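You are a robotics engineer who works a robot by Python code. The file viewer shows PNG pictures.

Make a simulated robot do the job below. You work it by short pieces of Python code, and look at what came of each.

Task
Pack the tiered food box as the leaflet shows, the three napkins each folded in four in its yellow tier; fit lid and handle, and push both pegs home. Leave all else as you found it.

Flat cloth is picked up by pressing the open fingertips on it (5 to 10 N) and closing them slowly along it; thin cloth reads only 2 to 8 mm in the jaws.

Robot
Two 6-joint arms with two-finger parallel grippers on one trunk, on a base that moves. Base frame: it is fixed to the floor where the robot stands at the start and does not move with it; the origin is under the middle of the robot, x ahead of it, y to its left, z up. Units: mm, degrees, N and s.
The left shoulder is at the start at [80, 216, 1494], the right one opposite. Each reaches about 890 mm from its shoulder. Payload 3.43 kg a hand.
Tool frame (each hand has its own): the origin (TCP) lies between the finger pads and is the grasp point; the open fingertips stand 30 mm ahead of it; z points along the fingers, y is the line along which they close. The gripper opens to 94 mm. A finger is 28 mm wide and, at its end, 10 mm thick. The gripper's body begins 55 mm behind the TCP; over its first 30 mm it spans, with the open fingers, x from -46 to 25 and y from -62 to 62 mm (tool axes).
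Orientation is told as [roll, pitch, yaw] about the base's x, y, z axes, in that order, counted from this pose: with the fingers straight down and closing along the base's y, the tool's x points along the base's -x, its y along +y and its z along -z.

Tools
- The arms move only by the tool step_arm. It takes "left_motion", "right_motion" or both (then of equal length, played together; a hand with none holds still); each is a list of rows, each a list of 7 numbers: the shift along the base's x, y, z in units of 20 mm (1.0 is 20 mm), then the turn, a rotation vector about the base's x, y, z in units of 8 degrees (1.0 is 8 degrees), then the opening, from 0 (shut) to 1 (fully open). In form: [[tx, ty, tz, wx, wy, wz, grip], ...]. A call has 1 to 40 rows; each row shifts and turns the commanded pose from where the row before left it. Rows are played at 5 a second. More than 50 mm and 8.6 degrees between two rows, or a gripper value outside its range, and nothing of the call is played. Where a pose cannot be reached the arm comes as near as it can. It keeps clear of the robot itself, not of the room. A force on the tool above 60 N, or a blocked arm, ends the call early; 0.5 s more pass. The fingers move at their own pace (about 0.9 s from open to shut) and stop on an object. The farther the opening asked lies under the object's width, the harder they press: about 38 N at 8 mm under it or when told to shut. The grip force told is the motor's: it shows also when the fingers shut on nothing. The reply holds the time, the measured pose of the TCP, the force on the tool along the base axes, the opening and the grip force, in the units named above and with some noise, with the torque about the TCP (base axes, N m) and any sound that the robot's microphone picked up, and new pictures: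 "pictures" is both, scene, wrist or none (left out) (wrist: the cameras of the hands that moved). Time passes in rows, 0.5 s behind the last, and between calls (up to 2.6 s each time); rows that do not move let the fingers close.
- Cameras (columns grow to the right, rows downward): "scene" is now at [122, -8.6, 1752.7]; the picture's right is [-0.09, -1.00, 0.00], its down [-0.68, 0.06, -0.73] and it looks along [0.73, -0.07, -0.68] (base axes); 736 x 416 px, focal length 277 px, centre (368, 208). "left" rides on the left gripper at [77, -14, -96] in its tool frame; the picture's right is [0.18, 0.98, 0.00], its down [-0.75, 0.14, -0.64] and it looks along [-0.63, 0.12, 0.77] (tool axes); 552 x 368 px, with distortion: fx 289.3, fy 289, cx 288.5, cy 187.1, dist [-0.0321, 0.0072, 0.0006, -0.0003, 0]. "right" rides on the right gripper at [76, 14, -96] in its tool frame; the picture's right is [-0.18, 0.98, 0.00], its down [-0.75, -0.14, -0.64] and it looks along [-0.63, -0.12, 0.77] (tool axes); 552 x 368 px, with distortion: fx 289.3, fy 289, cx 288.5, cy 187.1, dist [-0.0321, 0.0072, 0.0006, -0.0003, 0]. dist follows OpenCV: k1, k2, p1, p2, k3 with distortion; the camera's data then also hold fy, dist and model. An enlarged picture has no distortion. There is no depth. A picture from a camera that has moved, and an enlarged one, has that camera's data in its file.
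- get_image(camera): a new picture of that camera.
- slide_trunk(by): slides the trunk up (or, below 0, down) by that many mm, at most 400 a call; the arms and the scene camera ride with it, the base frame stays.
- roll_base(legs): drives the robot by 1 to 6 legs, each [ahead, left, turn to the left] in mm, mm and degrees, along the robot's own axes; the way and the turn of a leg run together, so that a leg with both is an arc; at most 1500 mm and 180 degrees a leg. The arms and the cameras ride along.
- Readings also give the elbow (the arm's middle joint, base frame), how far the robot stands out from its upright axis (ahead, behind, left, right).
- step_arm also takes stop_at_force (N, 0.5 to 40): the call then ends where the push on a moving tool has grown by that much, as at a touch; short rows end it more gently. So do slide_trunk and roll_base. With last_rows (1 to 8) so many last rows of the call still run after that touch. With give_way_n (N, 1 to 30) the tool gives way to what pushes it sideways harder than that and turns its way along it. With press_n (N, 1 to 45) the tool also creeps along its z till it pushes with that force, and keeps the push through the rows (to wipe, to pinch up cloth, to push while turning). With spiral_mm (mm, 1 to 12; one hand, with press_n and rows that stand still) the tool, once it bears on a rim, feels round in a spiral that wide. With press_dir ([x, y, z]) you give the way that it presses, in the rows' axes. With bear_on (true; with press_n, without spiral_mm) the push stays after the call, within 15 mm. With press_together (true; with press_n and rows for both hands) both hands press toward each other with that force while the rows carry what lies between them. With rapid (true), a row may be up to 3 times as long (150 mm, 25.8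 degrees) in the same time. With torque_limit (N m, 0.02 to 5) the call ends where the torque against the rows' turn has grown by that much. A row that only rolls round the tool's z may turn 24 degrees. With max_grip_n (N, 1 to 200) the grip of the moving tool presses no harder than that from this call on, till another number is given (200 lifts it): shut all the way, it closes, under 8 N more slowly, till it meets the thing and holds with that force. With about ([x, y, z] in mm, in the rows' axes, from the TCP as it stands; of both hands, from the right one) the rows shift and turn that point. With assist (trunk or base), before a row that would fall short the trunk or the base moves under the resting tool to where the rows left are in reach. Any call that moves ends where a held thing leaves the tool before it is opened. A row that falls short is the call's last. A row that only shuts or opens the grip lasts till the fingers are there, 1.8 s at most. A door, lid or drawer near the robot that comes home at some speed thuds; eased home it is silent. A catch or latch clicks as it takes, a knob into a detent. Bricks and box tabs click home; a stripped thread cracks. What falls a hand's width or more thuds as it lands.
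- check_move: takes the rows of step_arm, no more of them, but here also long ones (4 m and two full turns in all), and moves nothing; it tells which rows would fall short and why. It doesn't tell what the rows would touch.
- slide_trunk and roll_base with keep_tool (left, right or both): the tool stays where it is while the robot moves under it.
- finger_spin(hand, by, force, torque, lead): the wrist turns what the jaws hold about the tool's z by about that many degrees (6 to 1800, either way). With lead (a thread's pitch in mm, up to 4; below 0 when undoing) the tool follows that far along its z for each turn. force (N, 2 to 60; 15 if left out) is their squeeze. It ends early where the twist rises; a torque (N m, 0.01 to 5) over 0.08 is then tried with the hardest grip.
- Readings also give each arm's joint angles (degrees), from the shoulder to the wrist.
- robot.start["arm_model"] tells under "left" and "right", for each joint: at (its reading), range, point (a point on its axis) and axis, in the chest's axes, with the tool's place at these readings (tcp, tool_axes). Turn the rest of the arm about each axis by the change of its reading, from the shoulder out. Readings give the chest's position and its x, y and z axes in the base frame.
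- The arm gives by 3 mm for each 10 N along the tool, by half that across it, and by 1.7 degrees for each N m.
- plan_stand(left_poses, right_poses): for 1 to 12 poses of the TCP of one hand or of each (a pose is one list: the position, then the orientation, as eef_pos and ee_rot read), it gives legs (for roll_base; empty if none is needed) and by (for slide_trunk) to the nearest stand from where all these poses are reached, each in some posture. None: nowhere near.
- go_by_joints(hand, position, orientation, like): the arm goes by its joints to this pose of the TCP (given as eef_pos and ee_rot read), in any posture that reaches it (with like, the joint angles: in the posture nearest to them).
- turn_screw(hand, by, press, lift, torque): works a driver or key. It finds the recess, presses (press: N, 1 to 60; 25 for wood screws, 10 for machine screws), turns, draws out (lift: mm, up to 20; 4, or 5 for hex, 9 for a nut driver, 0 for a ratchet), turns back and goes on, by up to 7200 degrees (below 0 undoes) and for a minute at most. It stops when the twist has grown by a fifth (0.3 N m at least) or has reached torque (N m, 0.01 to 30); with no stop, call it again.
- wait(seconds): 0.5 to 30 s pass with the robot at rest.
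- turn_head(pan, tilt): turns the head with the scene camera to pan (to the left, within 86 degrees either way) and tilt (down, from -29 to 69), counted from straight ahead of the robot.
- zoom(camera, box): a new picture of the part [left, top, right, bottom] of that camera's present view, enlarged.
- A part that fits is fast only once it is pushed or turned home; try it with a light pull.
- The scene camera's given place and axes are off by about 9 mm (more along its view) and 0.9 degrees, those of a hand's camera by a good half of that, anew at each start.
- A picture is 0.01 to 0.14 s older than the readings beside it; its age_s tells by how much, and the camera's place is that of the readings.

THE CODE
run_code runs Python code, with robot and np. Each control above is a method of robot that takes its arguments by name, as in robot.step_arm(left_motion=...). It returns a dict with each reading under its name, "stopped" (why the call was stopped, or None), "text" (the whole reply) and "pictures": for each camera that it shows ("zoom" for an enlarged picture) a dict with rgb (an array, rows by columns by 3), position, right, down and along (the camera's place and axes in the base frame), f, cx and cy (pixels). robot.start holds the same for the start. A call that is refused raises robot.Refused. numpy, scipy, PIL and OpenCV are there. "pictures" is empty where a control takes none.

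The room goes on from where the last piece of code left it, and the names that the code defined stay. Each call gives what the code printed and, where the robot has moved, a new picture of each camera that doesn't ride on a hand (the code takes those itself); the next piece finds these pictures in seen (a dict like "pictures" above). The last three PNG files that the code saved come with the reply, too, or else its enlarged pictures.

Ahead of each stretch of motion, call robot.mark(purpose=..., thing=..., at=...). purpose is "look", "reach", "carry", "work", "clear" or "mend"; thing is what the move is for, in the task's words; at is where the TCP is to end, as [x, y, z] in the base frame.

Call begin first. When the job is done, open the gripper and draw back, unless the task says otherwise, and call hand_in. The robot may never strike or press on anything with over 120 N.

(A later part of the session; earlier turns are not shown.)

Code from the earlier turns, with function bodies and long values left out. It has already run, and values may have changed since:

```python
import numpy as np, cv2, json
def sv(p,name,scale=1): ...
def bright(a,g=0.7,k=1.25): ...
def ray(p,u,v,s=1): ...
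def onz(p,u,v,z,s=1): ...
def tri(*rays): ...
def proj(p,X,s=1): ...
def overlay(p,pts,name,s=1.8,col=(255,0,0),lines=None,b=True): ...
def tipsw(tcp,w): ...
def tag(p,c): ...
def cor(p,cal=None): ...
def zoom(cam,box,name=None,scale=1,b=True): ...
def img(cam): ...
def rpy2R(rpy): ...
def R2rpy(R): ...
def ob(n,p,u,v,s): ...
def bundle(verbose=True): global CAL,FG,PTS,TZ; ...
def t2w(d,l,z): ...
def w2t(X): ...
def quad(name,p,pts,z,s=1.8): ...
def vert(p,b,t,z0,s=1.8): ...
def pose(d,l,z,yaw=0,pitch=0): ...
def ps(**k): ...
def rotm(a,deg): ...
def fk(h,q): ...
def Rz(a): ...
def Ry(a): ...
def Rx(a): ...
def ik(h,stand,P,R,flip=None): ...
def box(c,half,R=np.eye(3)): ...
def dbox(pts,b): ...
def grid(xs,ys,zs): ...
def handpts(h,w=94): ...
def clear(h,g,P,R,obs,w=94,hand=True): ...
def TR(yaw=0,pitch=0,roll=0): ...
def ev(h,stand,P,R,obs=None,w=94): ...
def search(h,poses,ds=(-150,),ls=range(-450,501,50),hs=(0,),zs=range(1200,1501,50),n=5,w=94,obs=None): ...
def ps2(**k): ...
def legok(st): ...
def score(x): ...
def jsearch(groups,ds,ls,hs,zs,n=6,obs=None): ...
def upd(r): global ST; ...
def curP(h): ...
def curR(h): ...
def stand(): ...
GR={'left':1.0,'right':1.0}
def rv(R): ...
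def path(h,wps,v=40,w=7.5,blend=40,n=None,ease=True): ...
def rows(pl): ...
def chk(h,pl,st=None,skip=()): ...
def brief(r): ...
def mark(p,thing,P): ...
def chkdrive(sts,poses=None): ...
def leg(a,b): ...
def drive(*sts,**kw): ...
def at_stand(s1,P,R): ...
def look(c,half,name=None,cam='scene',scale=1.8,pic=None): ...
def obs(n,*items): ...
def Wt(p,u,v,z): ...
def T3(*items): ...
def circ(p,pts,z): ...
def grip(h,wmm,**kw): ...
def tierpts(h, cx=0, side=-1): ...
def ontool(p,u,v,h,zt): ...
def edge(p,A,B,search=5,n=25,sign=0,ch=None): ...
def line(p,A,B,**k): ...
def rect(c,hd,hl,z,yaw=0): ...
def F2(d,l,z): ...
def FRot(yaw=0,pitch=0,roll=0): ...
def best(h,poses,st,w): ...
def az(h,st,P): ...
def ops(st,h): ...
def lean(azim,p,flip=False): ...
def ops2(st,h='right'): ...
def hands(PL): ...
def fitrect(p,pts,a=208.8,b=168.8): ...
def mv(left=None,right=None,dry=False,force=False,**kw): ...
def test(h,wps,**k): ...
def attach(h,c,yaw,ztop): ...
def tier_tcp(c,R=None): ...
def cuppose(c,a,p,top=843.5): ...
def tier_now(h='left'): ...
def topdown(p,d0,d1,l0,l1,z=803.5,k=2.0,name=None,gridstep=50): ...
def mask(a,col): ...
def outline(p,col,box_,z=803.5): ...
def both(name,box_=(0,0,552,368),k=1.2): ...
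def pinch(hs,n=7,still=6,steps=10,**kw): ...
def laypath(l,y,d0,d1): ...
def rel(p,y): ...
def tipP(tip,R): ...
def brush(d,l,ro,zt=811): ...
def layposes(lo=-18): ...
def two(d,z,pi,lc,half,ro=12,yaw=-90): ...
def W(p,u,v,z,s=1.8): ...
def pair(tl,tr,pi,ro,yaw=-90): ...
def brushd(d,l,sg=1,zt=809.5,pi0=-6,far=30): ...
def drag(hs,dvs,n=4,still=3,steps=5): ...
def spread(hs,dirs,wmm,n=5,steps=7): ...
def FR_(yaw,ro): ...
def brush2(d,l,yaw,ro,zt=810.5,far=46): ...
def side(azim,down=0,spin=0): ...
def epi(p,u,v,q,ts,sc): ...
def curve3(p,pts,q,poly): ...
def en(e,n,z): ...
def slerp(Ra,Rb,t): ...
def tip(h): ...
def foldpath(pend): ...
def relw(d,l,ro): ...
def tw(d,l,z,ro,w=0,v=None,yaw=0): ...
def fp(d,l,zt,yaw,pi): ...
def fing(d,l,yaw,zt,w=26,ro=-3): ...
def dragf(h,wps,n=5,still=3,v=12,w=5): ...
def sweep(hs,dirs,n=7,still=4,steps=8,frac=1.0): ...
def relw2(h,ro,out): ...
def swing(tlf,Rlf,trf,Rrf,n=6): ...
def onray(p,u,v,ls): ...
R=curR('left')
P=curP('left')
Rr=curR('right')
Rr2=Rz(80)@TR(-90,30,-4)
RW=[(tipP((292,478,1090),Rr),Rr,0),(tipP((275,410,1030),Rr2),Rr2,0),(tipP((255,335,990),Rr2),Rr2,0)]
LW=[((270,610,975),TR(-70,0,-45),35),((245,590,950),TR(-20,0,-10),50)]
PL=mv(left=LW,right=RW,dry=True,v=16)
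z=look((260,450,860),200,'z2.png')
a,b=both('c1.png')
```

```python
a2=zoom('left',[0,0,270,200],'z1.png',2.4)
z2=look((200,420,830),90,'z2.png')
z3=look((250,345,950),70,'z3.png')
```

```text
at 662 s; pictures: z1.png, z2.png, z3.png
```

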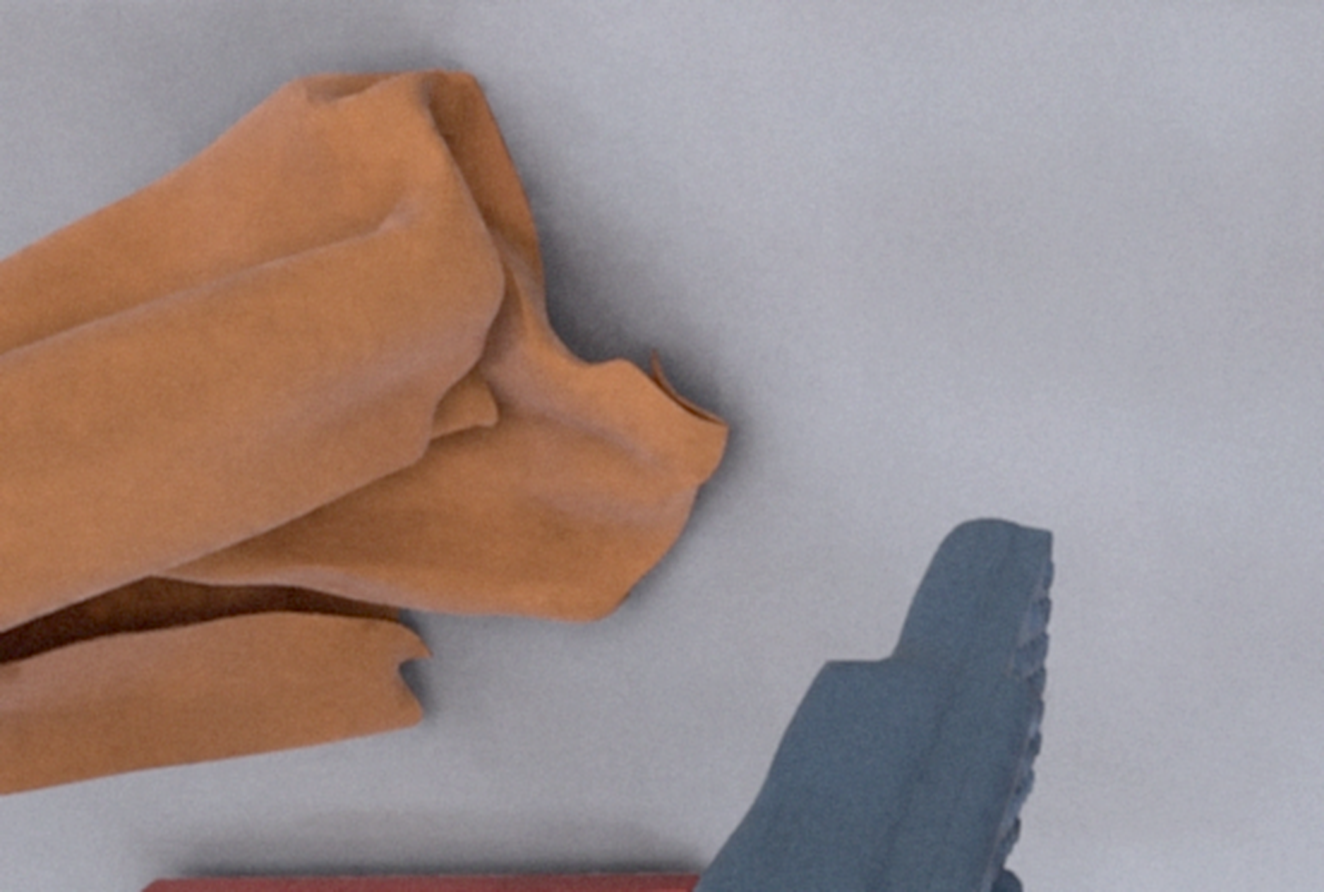

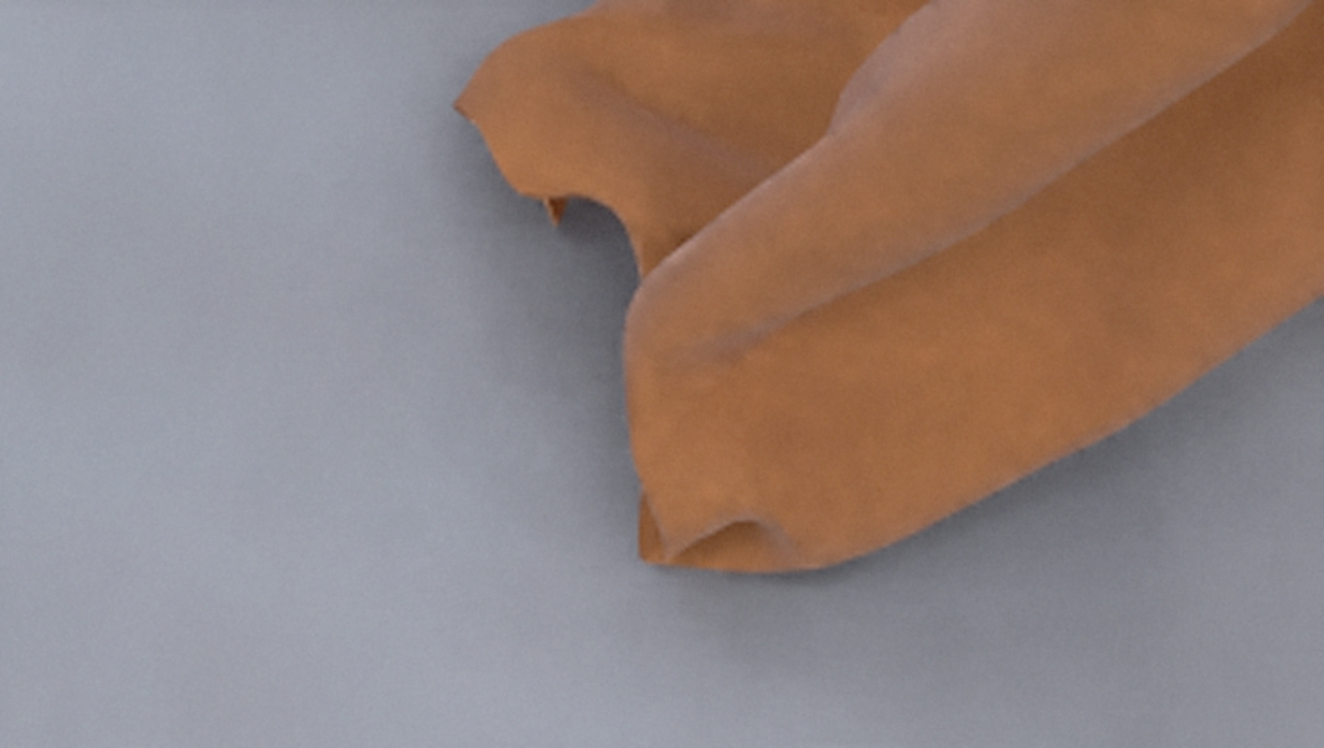

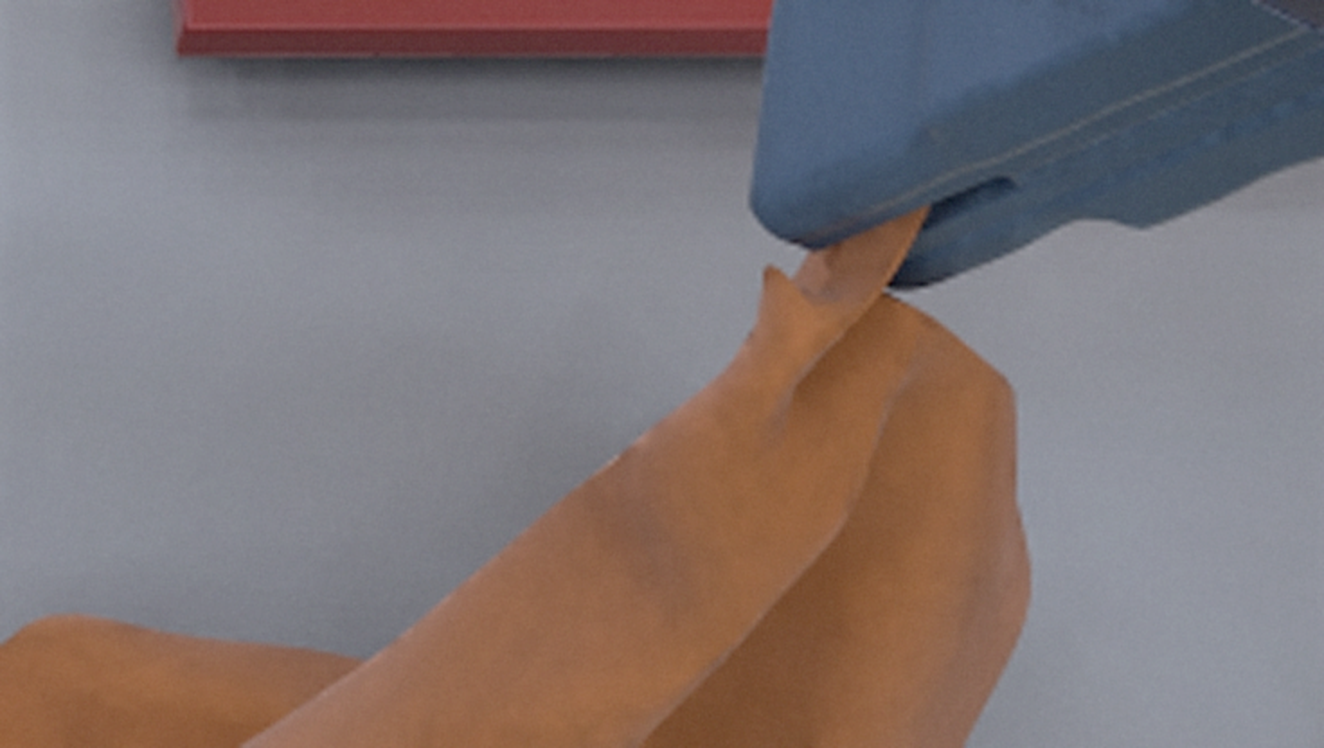

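```python
print('tip',T3((z2,455,105),(a2,727,428)))
print('spike',T3((z2,557,222),(a2,654,350)))
print('nearfold',T3((z2,642,560),(a2,470,73)))
print('farbend',T3((z,832,358),(a2,598,620)))
print('Ltop',onray(a2,495,423,(400,380,360)))
print('Rlow',onray(a2,428,657,(400,380,360,340)), Wt(a2,428,657,810))
_=topdown(z,120,320,290,490,name='z3.png',k=4,z=808)
```

```text
tip (array([249.9, 444.7, 808.9]), [0.1, 0.1])
spike (array([235.4, 429.9, 800.7]), [0.0, 0.0])
nearfold (array([184. , 420.1, 800.9]), [0.1, 0.1])
farbend (array([290.1, 390.5, 812.6]), [0.0, 0.0])
Ltop [[241.0, 400.0, 818.0], [247.0, 380.0, 799.0], [253.0, 360.0, 779.0]]
Rlow [[269.0, 400.0, 863.0], [278.0, 380.0, 847.0], [286.0, 360.0, 832.0], [295.0, 340.0, 816.0]] [298.8 332.  810. ]
at 662 s; pictures: z3.png
```

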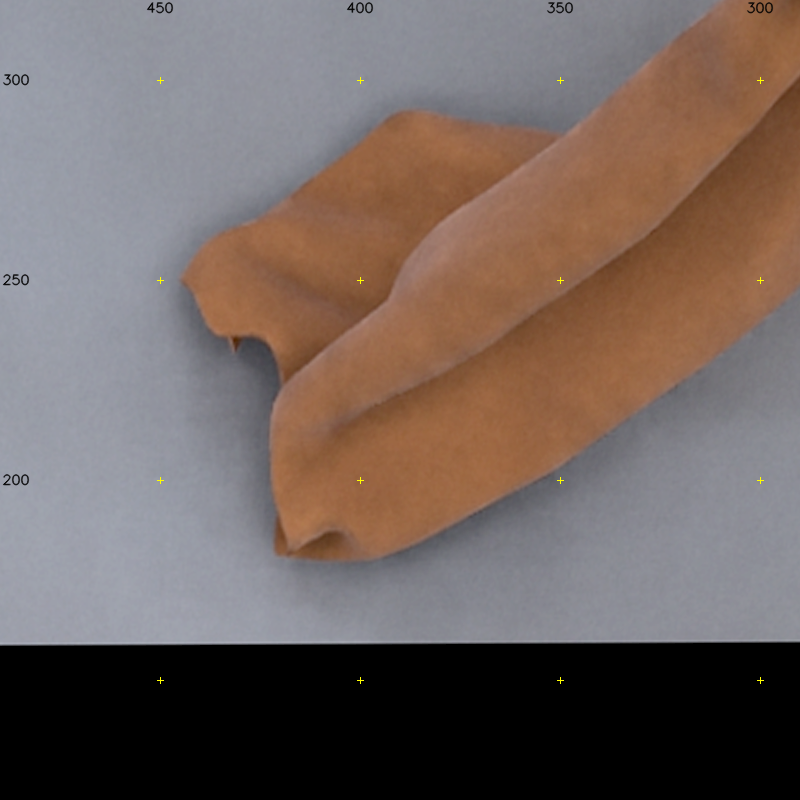

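```python
Rr2=curR('right'); Rl=FR_(15,-1.4)
RW=[(tipP((252,283,940),Rr2),Rr2,0)]
LW=[((250,470,900),FR_(8,-1),46),((254.5,432,865),Rl,46),((254.5,432,833.5),Rl,46,9)]
PL=mv(left=LW,right=RW,dry=True,v=20); print(hands(PL))
r=mv(left=LW,right=RW,v=20,quiet=True)
a=zoom('left',[0,0,552,368],'z1.png',2.4)
```

```text
left UNREACHABLE at row 10 [254.1 435.6 865.9]
right rows 14 clear (53, 'leaf', 14) margin 12 D 556 qend [22.0, 12.0, 0.0, 84.0, 31.0, -98.0, -10.0]
left hand would fall short: row 11, 12, 13 (row 11: the arm is stretched; short by 13.0 mm and 1.0 degrees; the last pose is in reach with the trunk moved by -150.0 mm; with assist the robot looks for a place from which the rows are in reach)
Traceback (most recent call last):
  File "code292", line 4, in <module>
    PL=mv(left=LW,right=RW,dry=True,v=20); print(hands(PL))
                                                 ~~~~~^^^^
  File "code47", line 15, in hands
    (p,r1),(q,r2)=pts('left',a),pts('right',b); m.append((np.linalg.norm(p[:,None]-q[None],axis=2)-r1[:,None]-r2[None]).min())
                  ~~~^^^^^^^^^^
  File "code47", line 11, in pts
    p,r_=handpts(h,x[2]*94); g=max(ik(h,stand(),x[0],x[1]),key=lambda s:s[1])[2]; t=np.linspace(0,1,8)[:,None]
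                               ~~~^^^^^^^^^^^^^^^^^^^^^^^^^^^^^^^^^^^^^^^^^^^
ValueError: max() iterable argument is empty
at 662 s; pictures: scene
```

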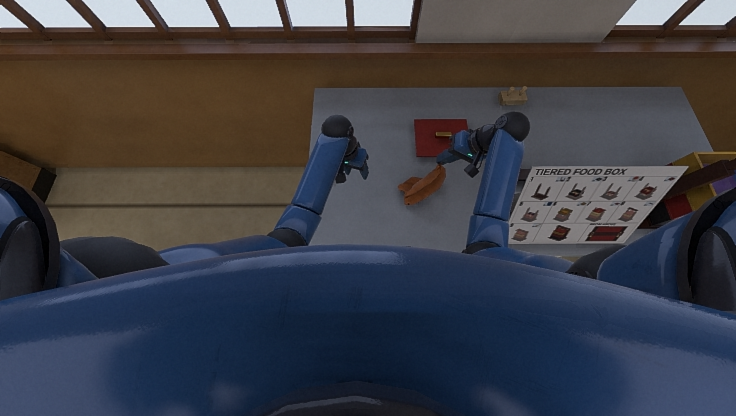

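```python
r=upd(robot.slide_trunk(by=-65,keep_tool='both')); brief(r)
PL=mv(left=LW,right=RW,dry=True,v=20); print(hands(PL))
r=mv(left=LW,right=RW,v=20,quiet=True)
a=zoom('left',[0,0,552,368],'z1.png',2.4)
```

```text
t663 
 l P[245.3 590.2 950.7] rot[ -9.5  -3.5 -20. ] F[-0.3  1.5 -2. ] T[-0.35, 0.11, -0.24] w50.0 g0
 r P[ 251.3  320.4 1016.7] rot[30.2 -4.1 -9.9] F[-1.2  0.9 -0.6] T[-0.28, -0.24, -0.12] w1.9 g38
 stand [-255.5  550.3   -0.6 1430.9] 
left rows 14 clear (30, 'table', 14) margin 10 D 666 qend [-37.0, 36.0, 0.0, 39.0, 1.0, -73.0, 52.0]
right rows 14 clear (53, 'leaf', 14) margin 3 D 517 qend [22.0, 12.0, 0.0, 95.0, 32.0, -108.0, -4.0]
every row is in reach
(84, 10)
t667 
 l P[254.3 431.9 833. ] rot[-1.4  0.1 15.2] F[-1.6  1.3 -0.6] T[-0.11, 0.05, -0.06] w46.6 g0
 r P[247.5 269.  964.6] rot[30.2 -4.1 -9.9] F[-1.1  1.6  2.1] T[-0.4, 0.14, -0.14] w1.9 g38
 stand [-255.6  550.2   -0.6 1431. ] ["left joints allow a turn about the tool's z of: [220.0, -120.0]", "right joints allow a turn about the tool's z of: [170.0, -160.0]"]
at 667 s; pictures: scene, z1.png
```

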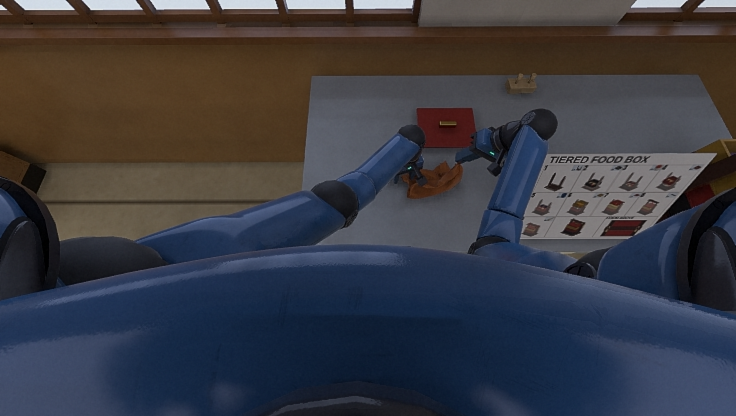

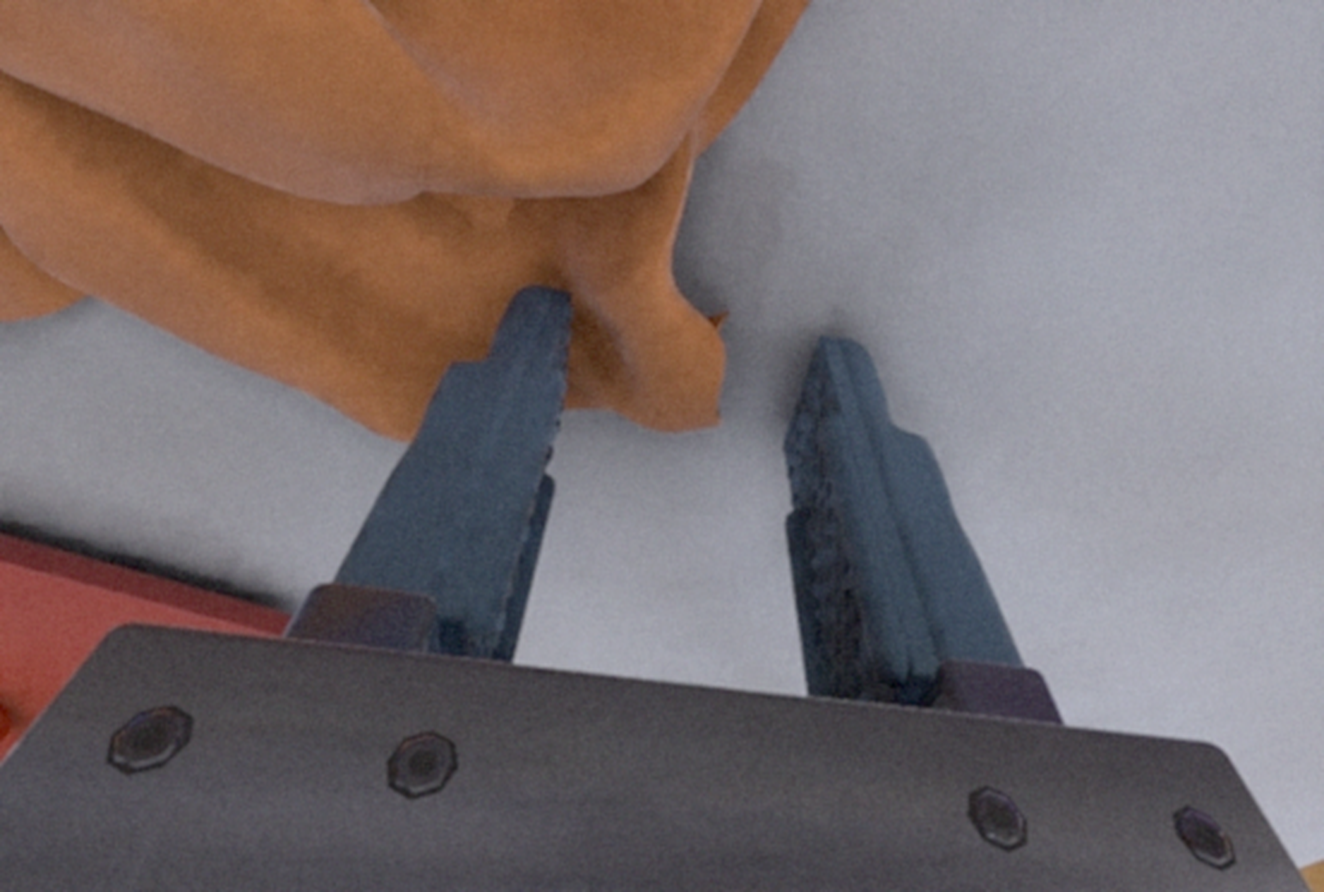

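```python
r=sweep(['left'],[(0.26,-0.97)])
Rl=TR(0,8,-32); Rr=TR(0,8,32)
LW=[(curP('left')+[0,0,10],None,0,4),(tipP((255,520,930),TR(6,4,-18)),TR(6,4,-18),0),(tipP((255,660,1010),Rl),Rl,0)]
RW=[(curP('right')+[0,3,3],None,0,4),(tipP((255,345,985),Rr),Rr,0),(tipP((255,430,1010),Rr),Rr,0)]
PL=mv(left=LW,right=RW,dry=True,v=18); print(hands(PL))
print([round(float(np.linalg.norm((a[0]+a[1][:,2]*30)-(b[0]+b[1][:,2]*30)))) for a,b in zip(PL['left'],PL['right'])])
```

```text
t670 
 l P[260.8 409.3 831.6] rot[-1.5 -0.3 15.1] F[-0.5  3.5  6.5] T[-0.42, 0.06, -0.26] w2.6 g17
 r P[246.4 268.9 965.2] rot[30.2 -4.1 -9.9] F[-0.8  0.7  0.9] T[-0.16, -0.01, 0.01] w1.9 g38
 stand [-256.9  550.9   -0.6 1431. ] ["left joints allow a turn about the tool's z of: [220.0, -110.0]"]
left UNREACHABLE at row 0 [260.8 409.3 831.6]
right rows 23 clear (52, 'leaf', 0) margin 5 D 517 qend [3.0, 11.0, 0.0, 108.0, 34.0, -109.0, 13.0]
every row is in reach
Traceback (most recent call last):
  File "code294", line 5, in <module>
    PL=mv(left=LW,right=RW,dry=True,v=18); print(hands(PL))
                                                 ~~~~~^^^^
  File "code47", line 15, in hands
    (p,r1),(q,r2)=pts('left',a),pts('right',b); m.append((np.linalg.norm(p[:,None]-q[None],axis=2)-r1[:,None]-r2[None]).min())
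                  ~~~^^^^^^^^^^
  File "code47", line 11, in pts
    p,r_=handpts(h,x[2]*94); g=max(ik(h,stand(),x[0],x[1]),key=lambda s:s[1])[2]; t=np.linspace(0,1,8)[:,None]
                               ~~~^^^^^^^^^^^^^^^^^^^^^^^^^^^^^^^^^^^^^^^^^^^
ValueError: max() iterable argument is empty
at 670 s; pictures: scene
```

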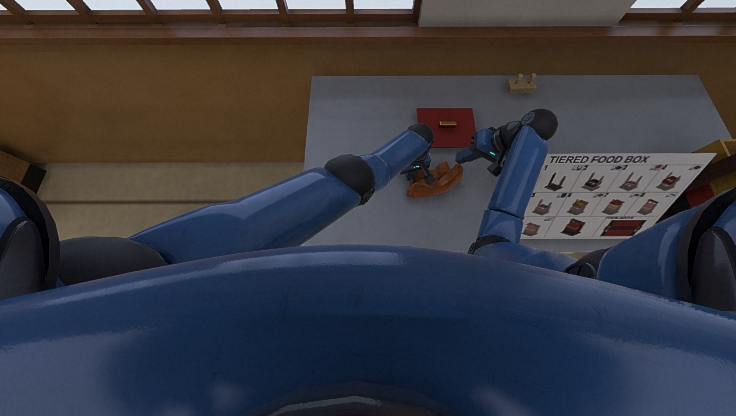

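```python
def mvf(left=None,right=None,v=40,w=7.5,blend=40,ease=True,hold=0,**kw):
    W_={h:x for h,x in(('left',left),('right',right)) if x is not None}
    N=max(len(path(h,x,v,w,blend,ease=ease))-1 for h,x in W_.items())
    PL={h:path(h,x,v,w,blend,N,ease) for h,x in W_.items()}
    for h in PL: PL[h]+=[PL[h][-1]]*hold
    a={h+'_motion':rows(PL[h]) for h in PL}; t=robot.check_move(**a)['text']
    if 'every row is in reach' not in t: print(t); raise RuntimeError('not moved')
    r=upd(robot.step_arm(**a,**kw))
    for h in PL: GR[h]=PL[h][-1][2]
    brief(r); return r
print([round(float(np.linalg.norm((a[0]+a[1][:,2]*30)-(b[0]+b[1][:,2]*30)))) for a,b in zip(PL['left'],PL['right'])])
r=mvf(left=LW,right=RW,v=18)
z=look((255,545,950),220,'z2.png')
a,b=both('c1.png')
```

```text
[186, 185, 183, 180, 177, 176, 174, 174, 173, 173, 173, 173, 175, 177, 181, 186, 191, 197, 203, 209, 215, 222, 227, 230]
t675 
 l P[ 250.   676.6 1032.7] rot[-31.9  -6.5   4.4] F[-0.5 -0.5 -1.7] T[-0.21, -0.02, -0.13] w2.6 g16
 r P[ 251.5  414.  1034.6] rot[32.3 -6.3 -4.5] F[-0.2 -1.8 -0.9] T[0.23, -0.14, -0.13] w1.9 g38
 stand [-256.   550.5   -0.6 1431. ] ["left joints allow a turn about the tool's z of: [180.0, -150.0]", "right joints allow a turn about the tool's z of: [150.0, -180.0]"]
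at 678 s; pictures: scene, z2.png, c1.png
```

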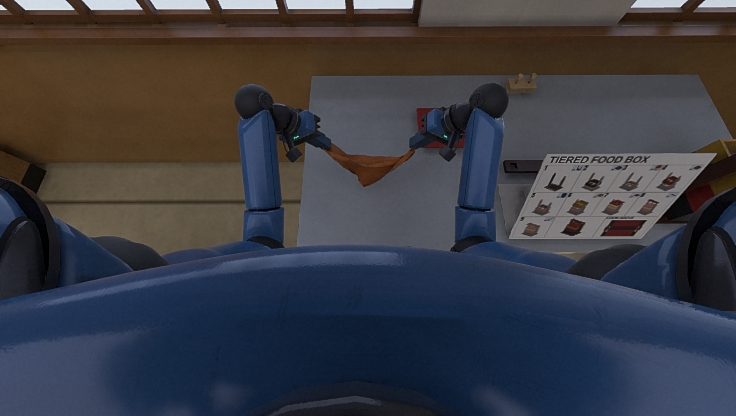

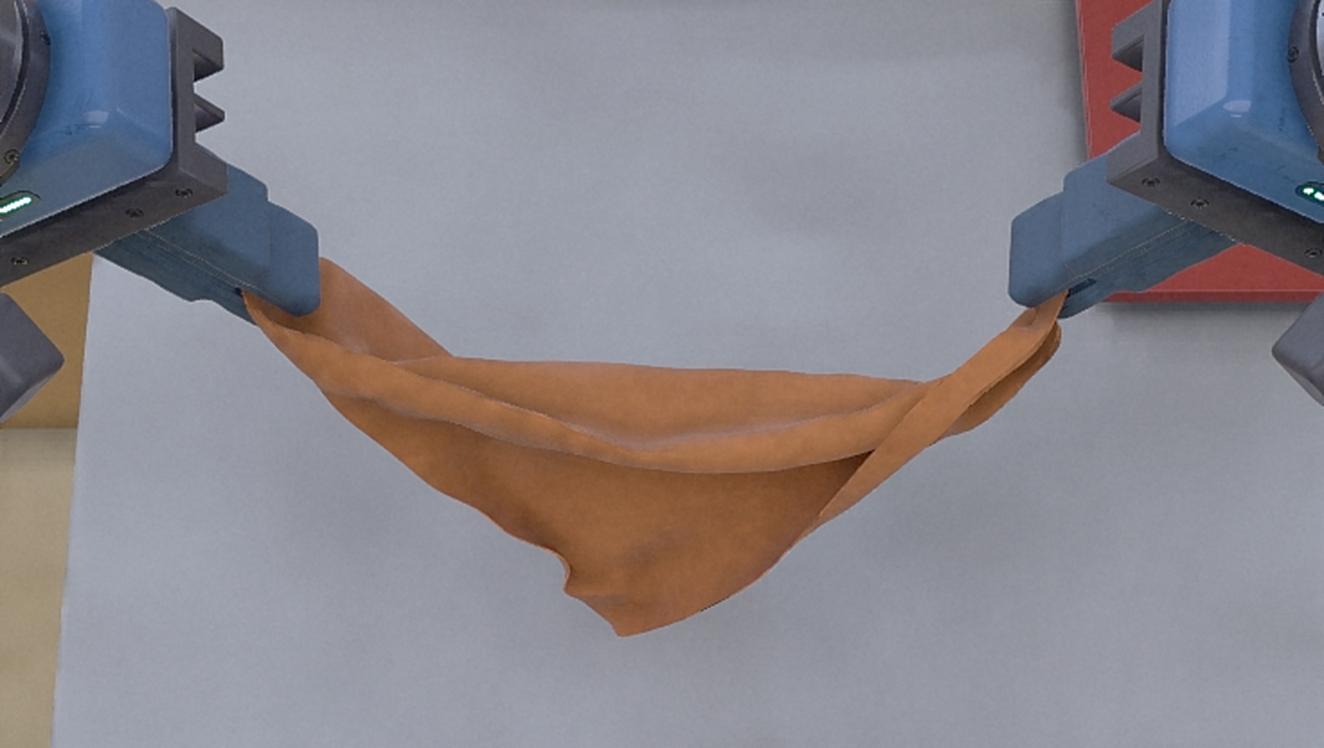

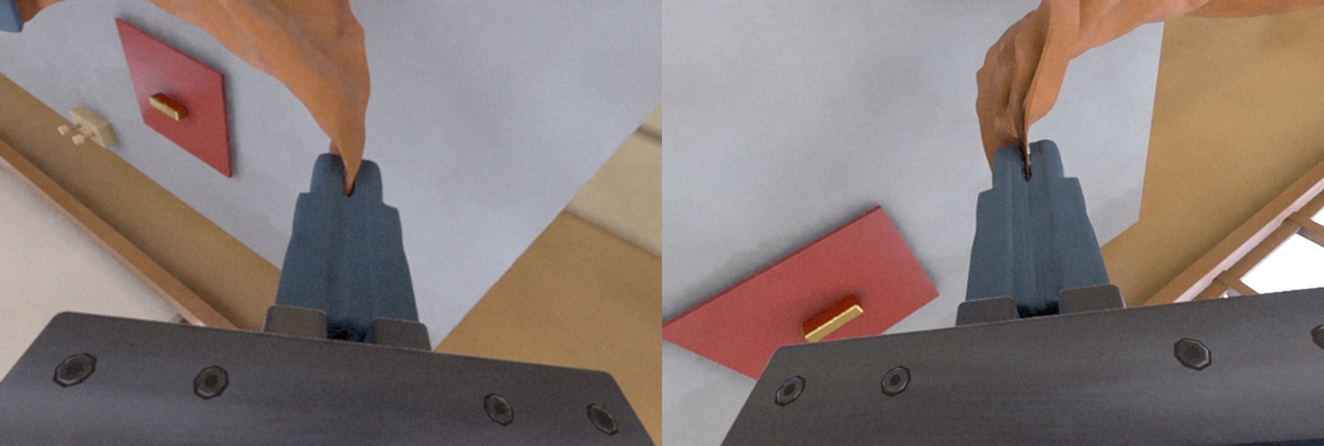

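```python
r=mvf(left=[(curP('left')+[0,34,0],None,0)],right=[(curP('right')+[0,-34,0],None,0)],v=4,stop_at_force=6)
print(np.linalg.norm(tip('left')-tip('right')))
z=look((255,545,950),220,'z2.png')
a,b=both('c1.png')
```

```text
t680 STOPPED: stopped in row 10 (right hand): the force on the tool changed by as much as was asked; the commanded pose now lies on the row's line, as far along as the tool got 
 l P[ 250.   703.8 1031.7] rot[-31.9  -6.4   4.5] F[ 0.2 -2.4 -1.5] T[-0.29, 0.17, -0.06] w2.6 g16
 r P[ 252.1  386.1 1034. ] rot[32.4 -6.3 -4.6] F[-0.1  1.6  0.3] T[0.08, -0.03, -0.14] w2.2 g38
 stand [-255.7  550.5   -0.6 1431. ] ["left joints allow a turn about the tool's z of: [180.0, -160.0]", "right joints allow a turn about the tool's z of: [160.0, -180.0]", "stopped in row 10 (right hand): the force on the tool changed by as much as was asked; the commanded pose now lies on the row's line, as far along as the tool got"]
286.2488208561079
at 682 s; pictures: scene, z2.png, c1.png
```

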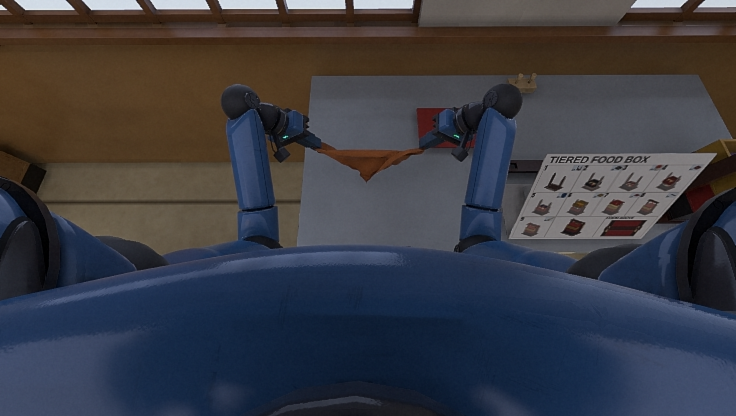

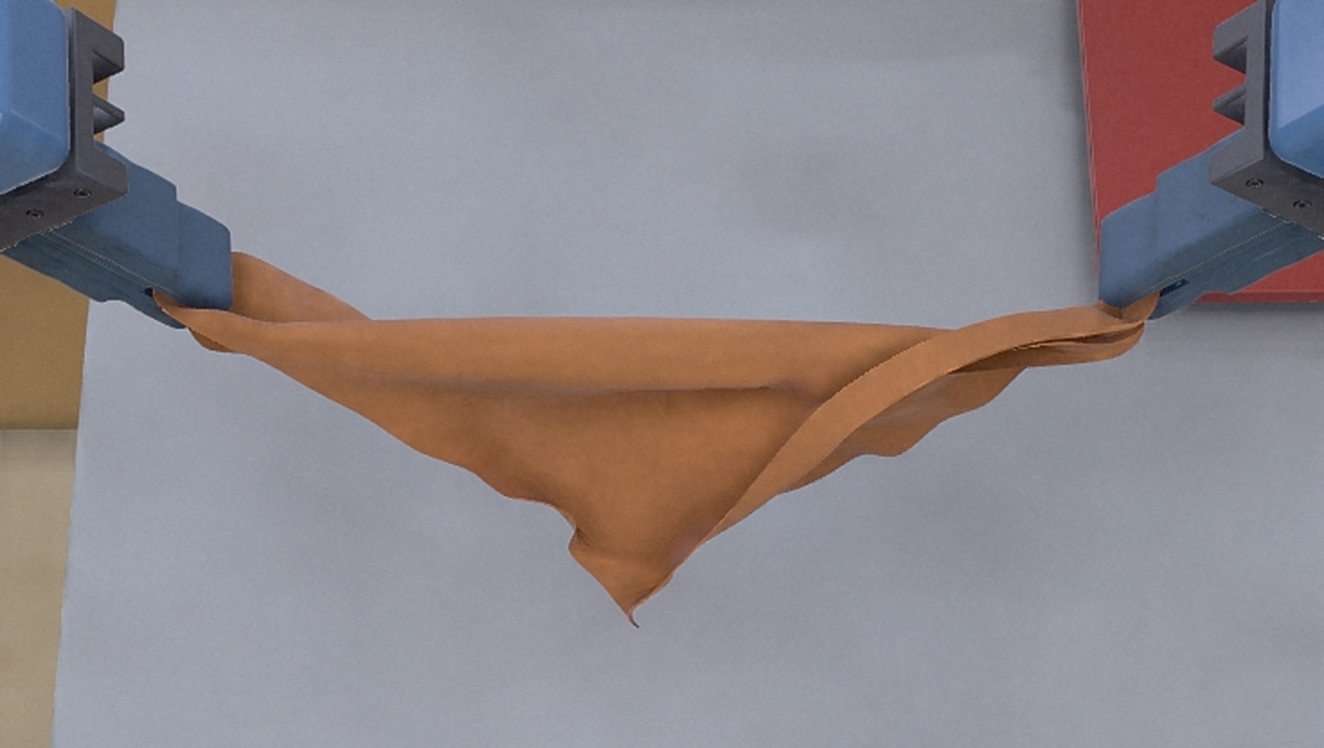

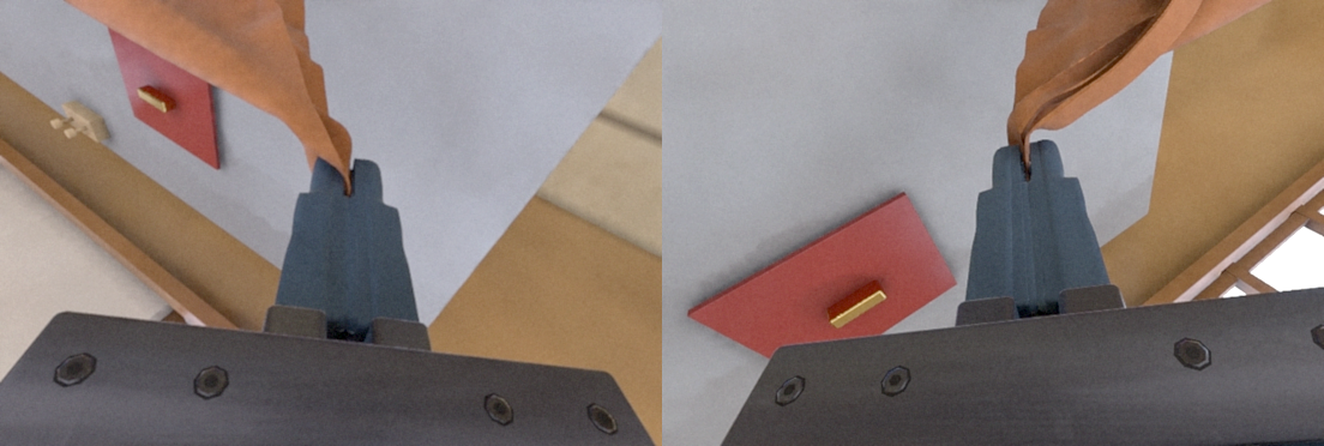

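```python
LW=[];RW=[]
for d,zt,pi in [(165,1012,16),(160,965,12),(205,888,6),(268,842,2),(292,822,0)]:
    Rl=TR(0,pi,-32); Rr=TR(0,pi,32)
    LW.append((tipP((d,700,zt),Rl),Rl,0)); RW.append((tipP((d,424,zt),Rr),Rr,0))
LW[0]=(*LW[0],20); RW[0]=(*RW[0],20)
mark('mend','orange napkin',RW[-1][0])
r=mv(left=LW,right=RW,v=14,blend=25)
z=look((215,560,803),220,'z2.png')
_=topdown(z,70,330,400,720,name='z3.png',k=4,z=806)
```

```text
left rows 24 clear (35, 'table', 24) margin 5 D 623 qend [8.0, 20.0, 0.0, 61.0, 32.0, -87.0, -11.0]
right rows 24 clear (35, 'table', 24) margin 4 D 625 qend [4.0, 21.0, 0.0, 61.0, 32.0, -85.0, -8.0]
t687 
 l P[291.9 715.9 847.4] rot[-32.3   0.2  -0.1] F[-1.3 -2.3 -2.5] T[-0.22, -0.01, -0.02] w2.6 g17
 r P[291.5 407.9 847.9] rot[32.  -0.5  0.1] F[-0.8  2.2  0.7] T[-0.09, -0.08, -0.3] w2.2 g38
 stand [-255.8  550.3   -0.6 1431. ] ["left joints allow a turn about the tool's z of: [160.0, -180.0]", "right joints allow a turn about the tool's z of: [180.0, -160.0]"]
at 687 s; pictures: scene, z2.png, z3.png
```

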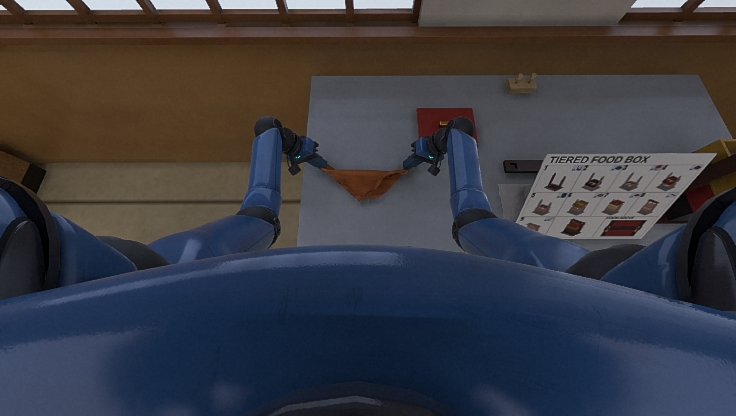

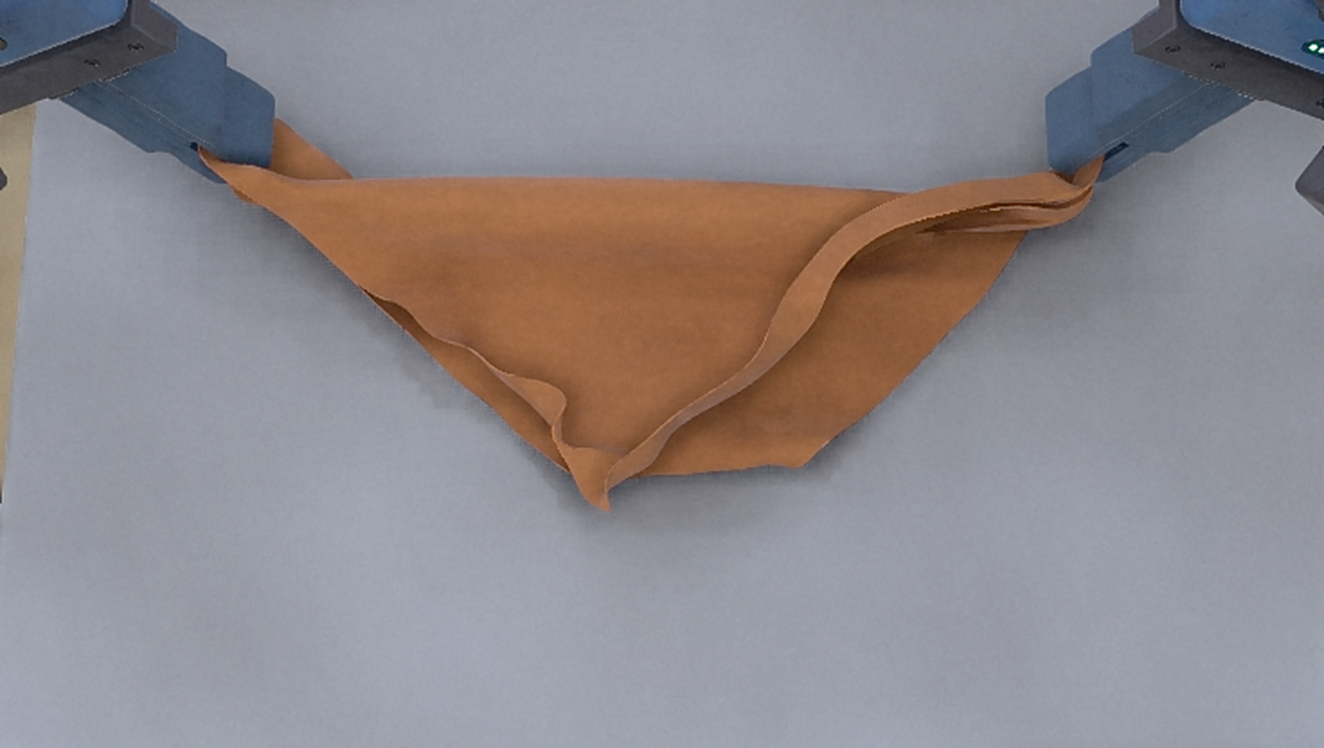

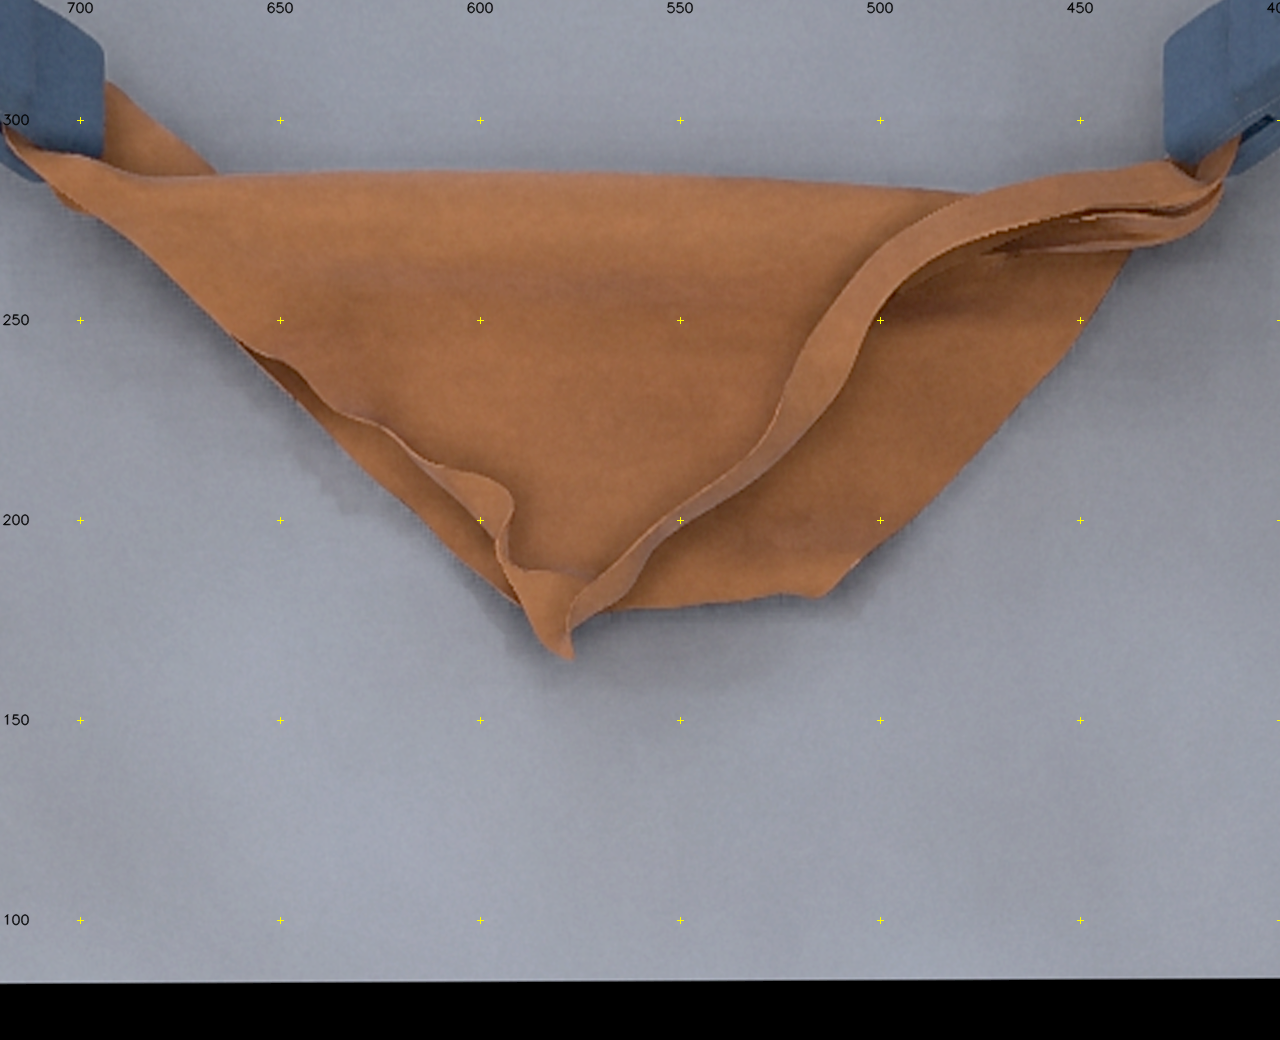

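```python
R=curR('left'); P=curP('left')
Rh=FR_(-45,0)
LW=[(P+[0,0,1],R,14,1.5),(P-R[:,2]*45+[0,6,0],R,24,10),((230,680,930),TR(-20,0,-16),30),((172,590,905),Rh,30)]
r=mv(left=LW,v=22,blend=15,quiet=True)
a=zoom('left',[60,0,480,280],'z1.png',2.4)
z=look((190,560,815),110,'z2.png')
```

```text
t691 
 l P[171.6 591.  905.6] rot[  0.4  -0.1 -45.2] F[ 0.2  0.7 -0.9] T[-0.16, 0.23, -0.25] w30.0 g0
 r P[291.9 408.1 848.1] rot[31.9 -0.5  0.2] F[-1.4  0.7  0.8] T[-0.2, -0.13, -0.29] w1.9 g38
 stand [-255.8  550.4   -0.6 1431. ] ["left joints allow a turn about the tool's z of: [150.0, -190.0]"]
at 691 s; pictures: scene, z1.png, z2.png
```

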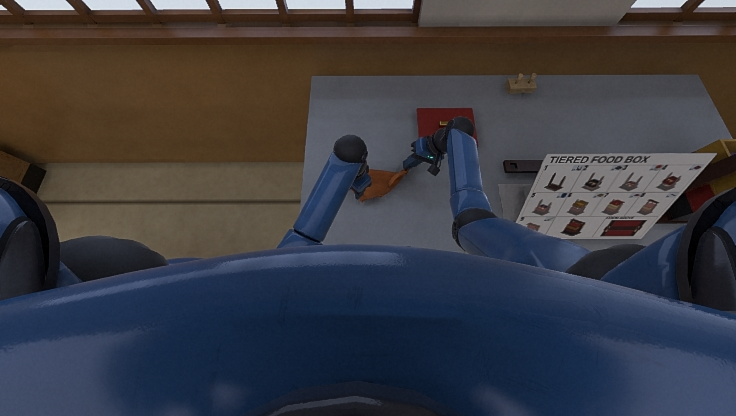

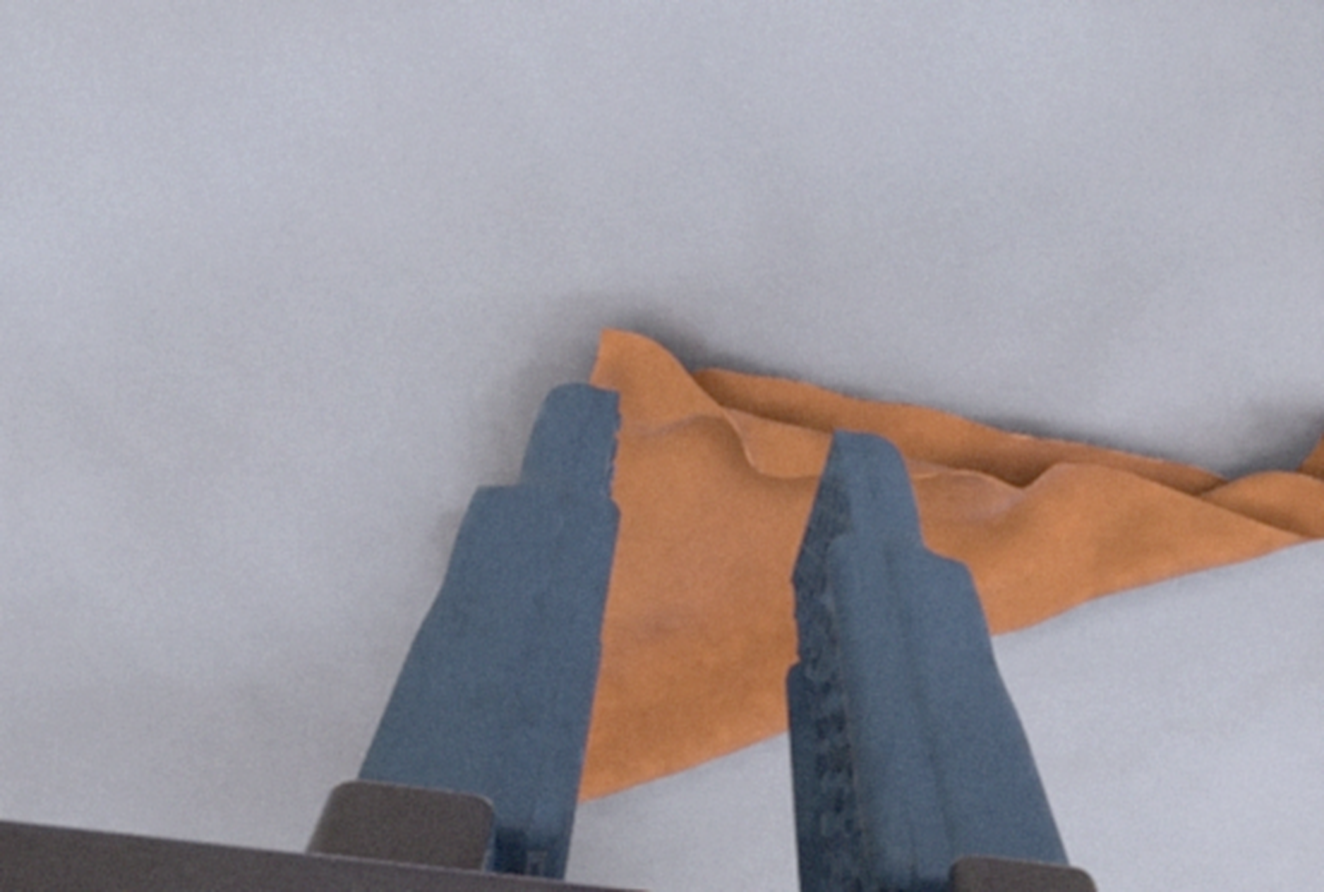

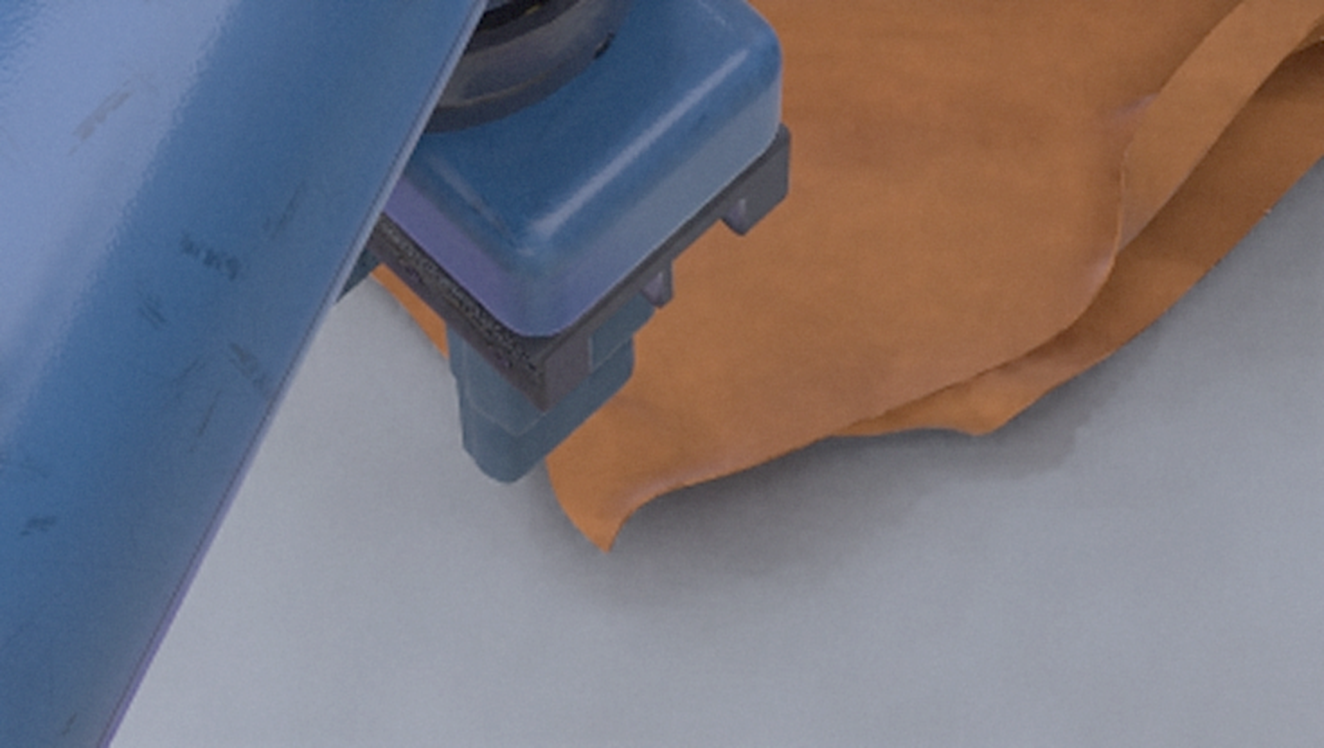

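```python
print(T3((z,607,552),(a,603,331)), Wt(z,660,495,815),Wt(z,830,437,815),Wt(z,990,433,810),Wt(a,705,370,808),Wt(a,720,405,815))
_=topdown(z,130,250,480,640,name='z3.png',k=6,z=812)
```

```text
(array([161.2, 569.1, 807.9]), [0.1, 0.1]) [168.4 560.3 815. ] [178.9 532.3 815. ] [181.8 505.5 810. ] [181.2 582.1 808. ] [187.2 582.  815. ]
at 691 s; pictures: z3.png
```

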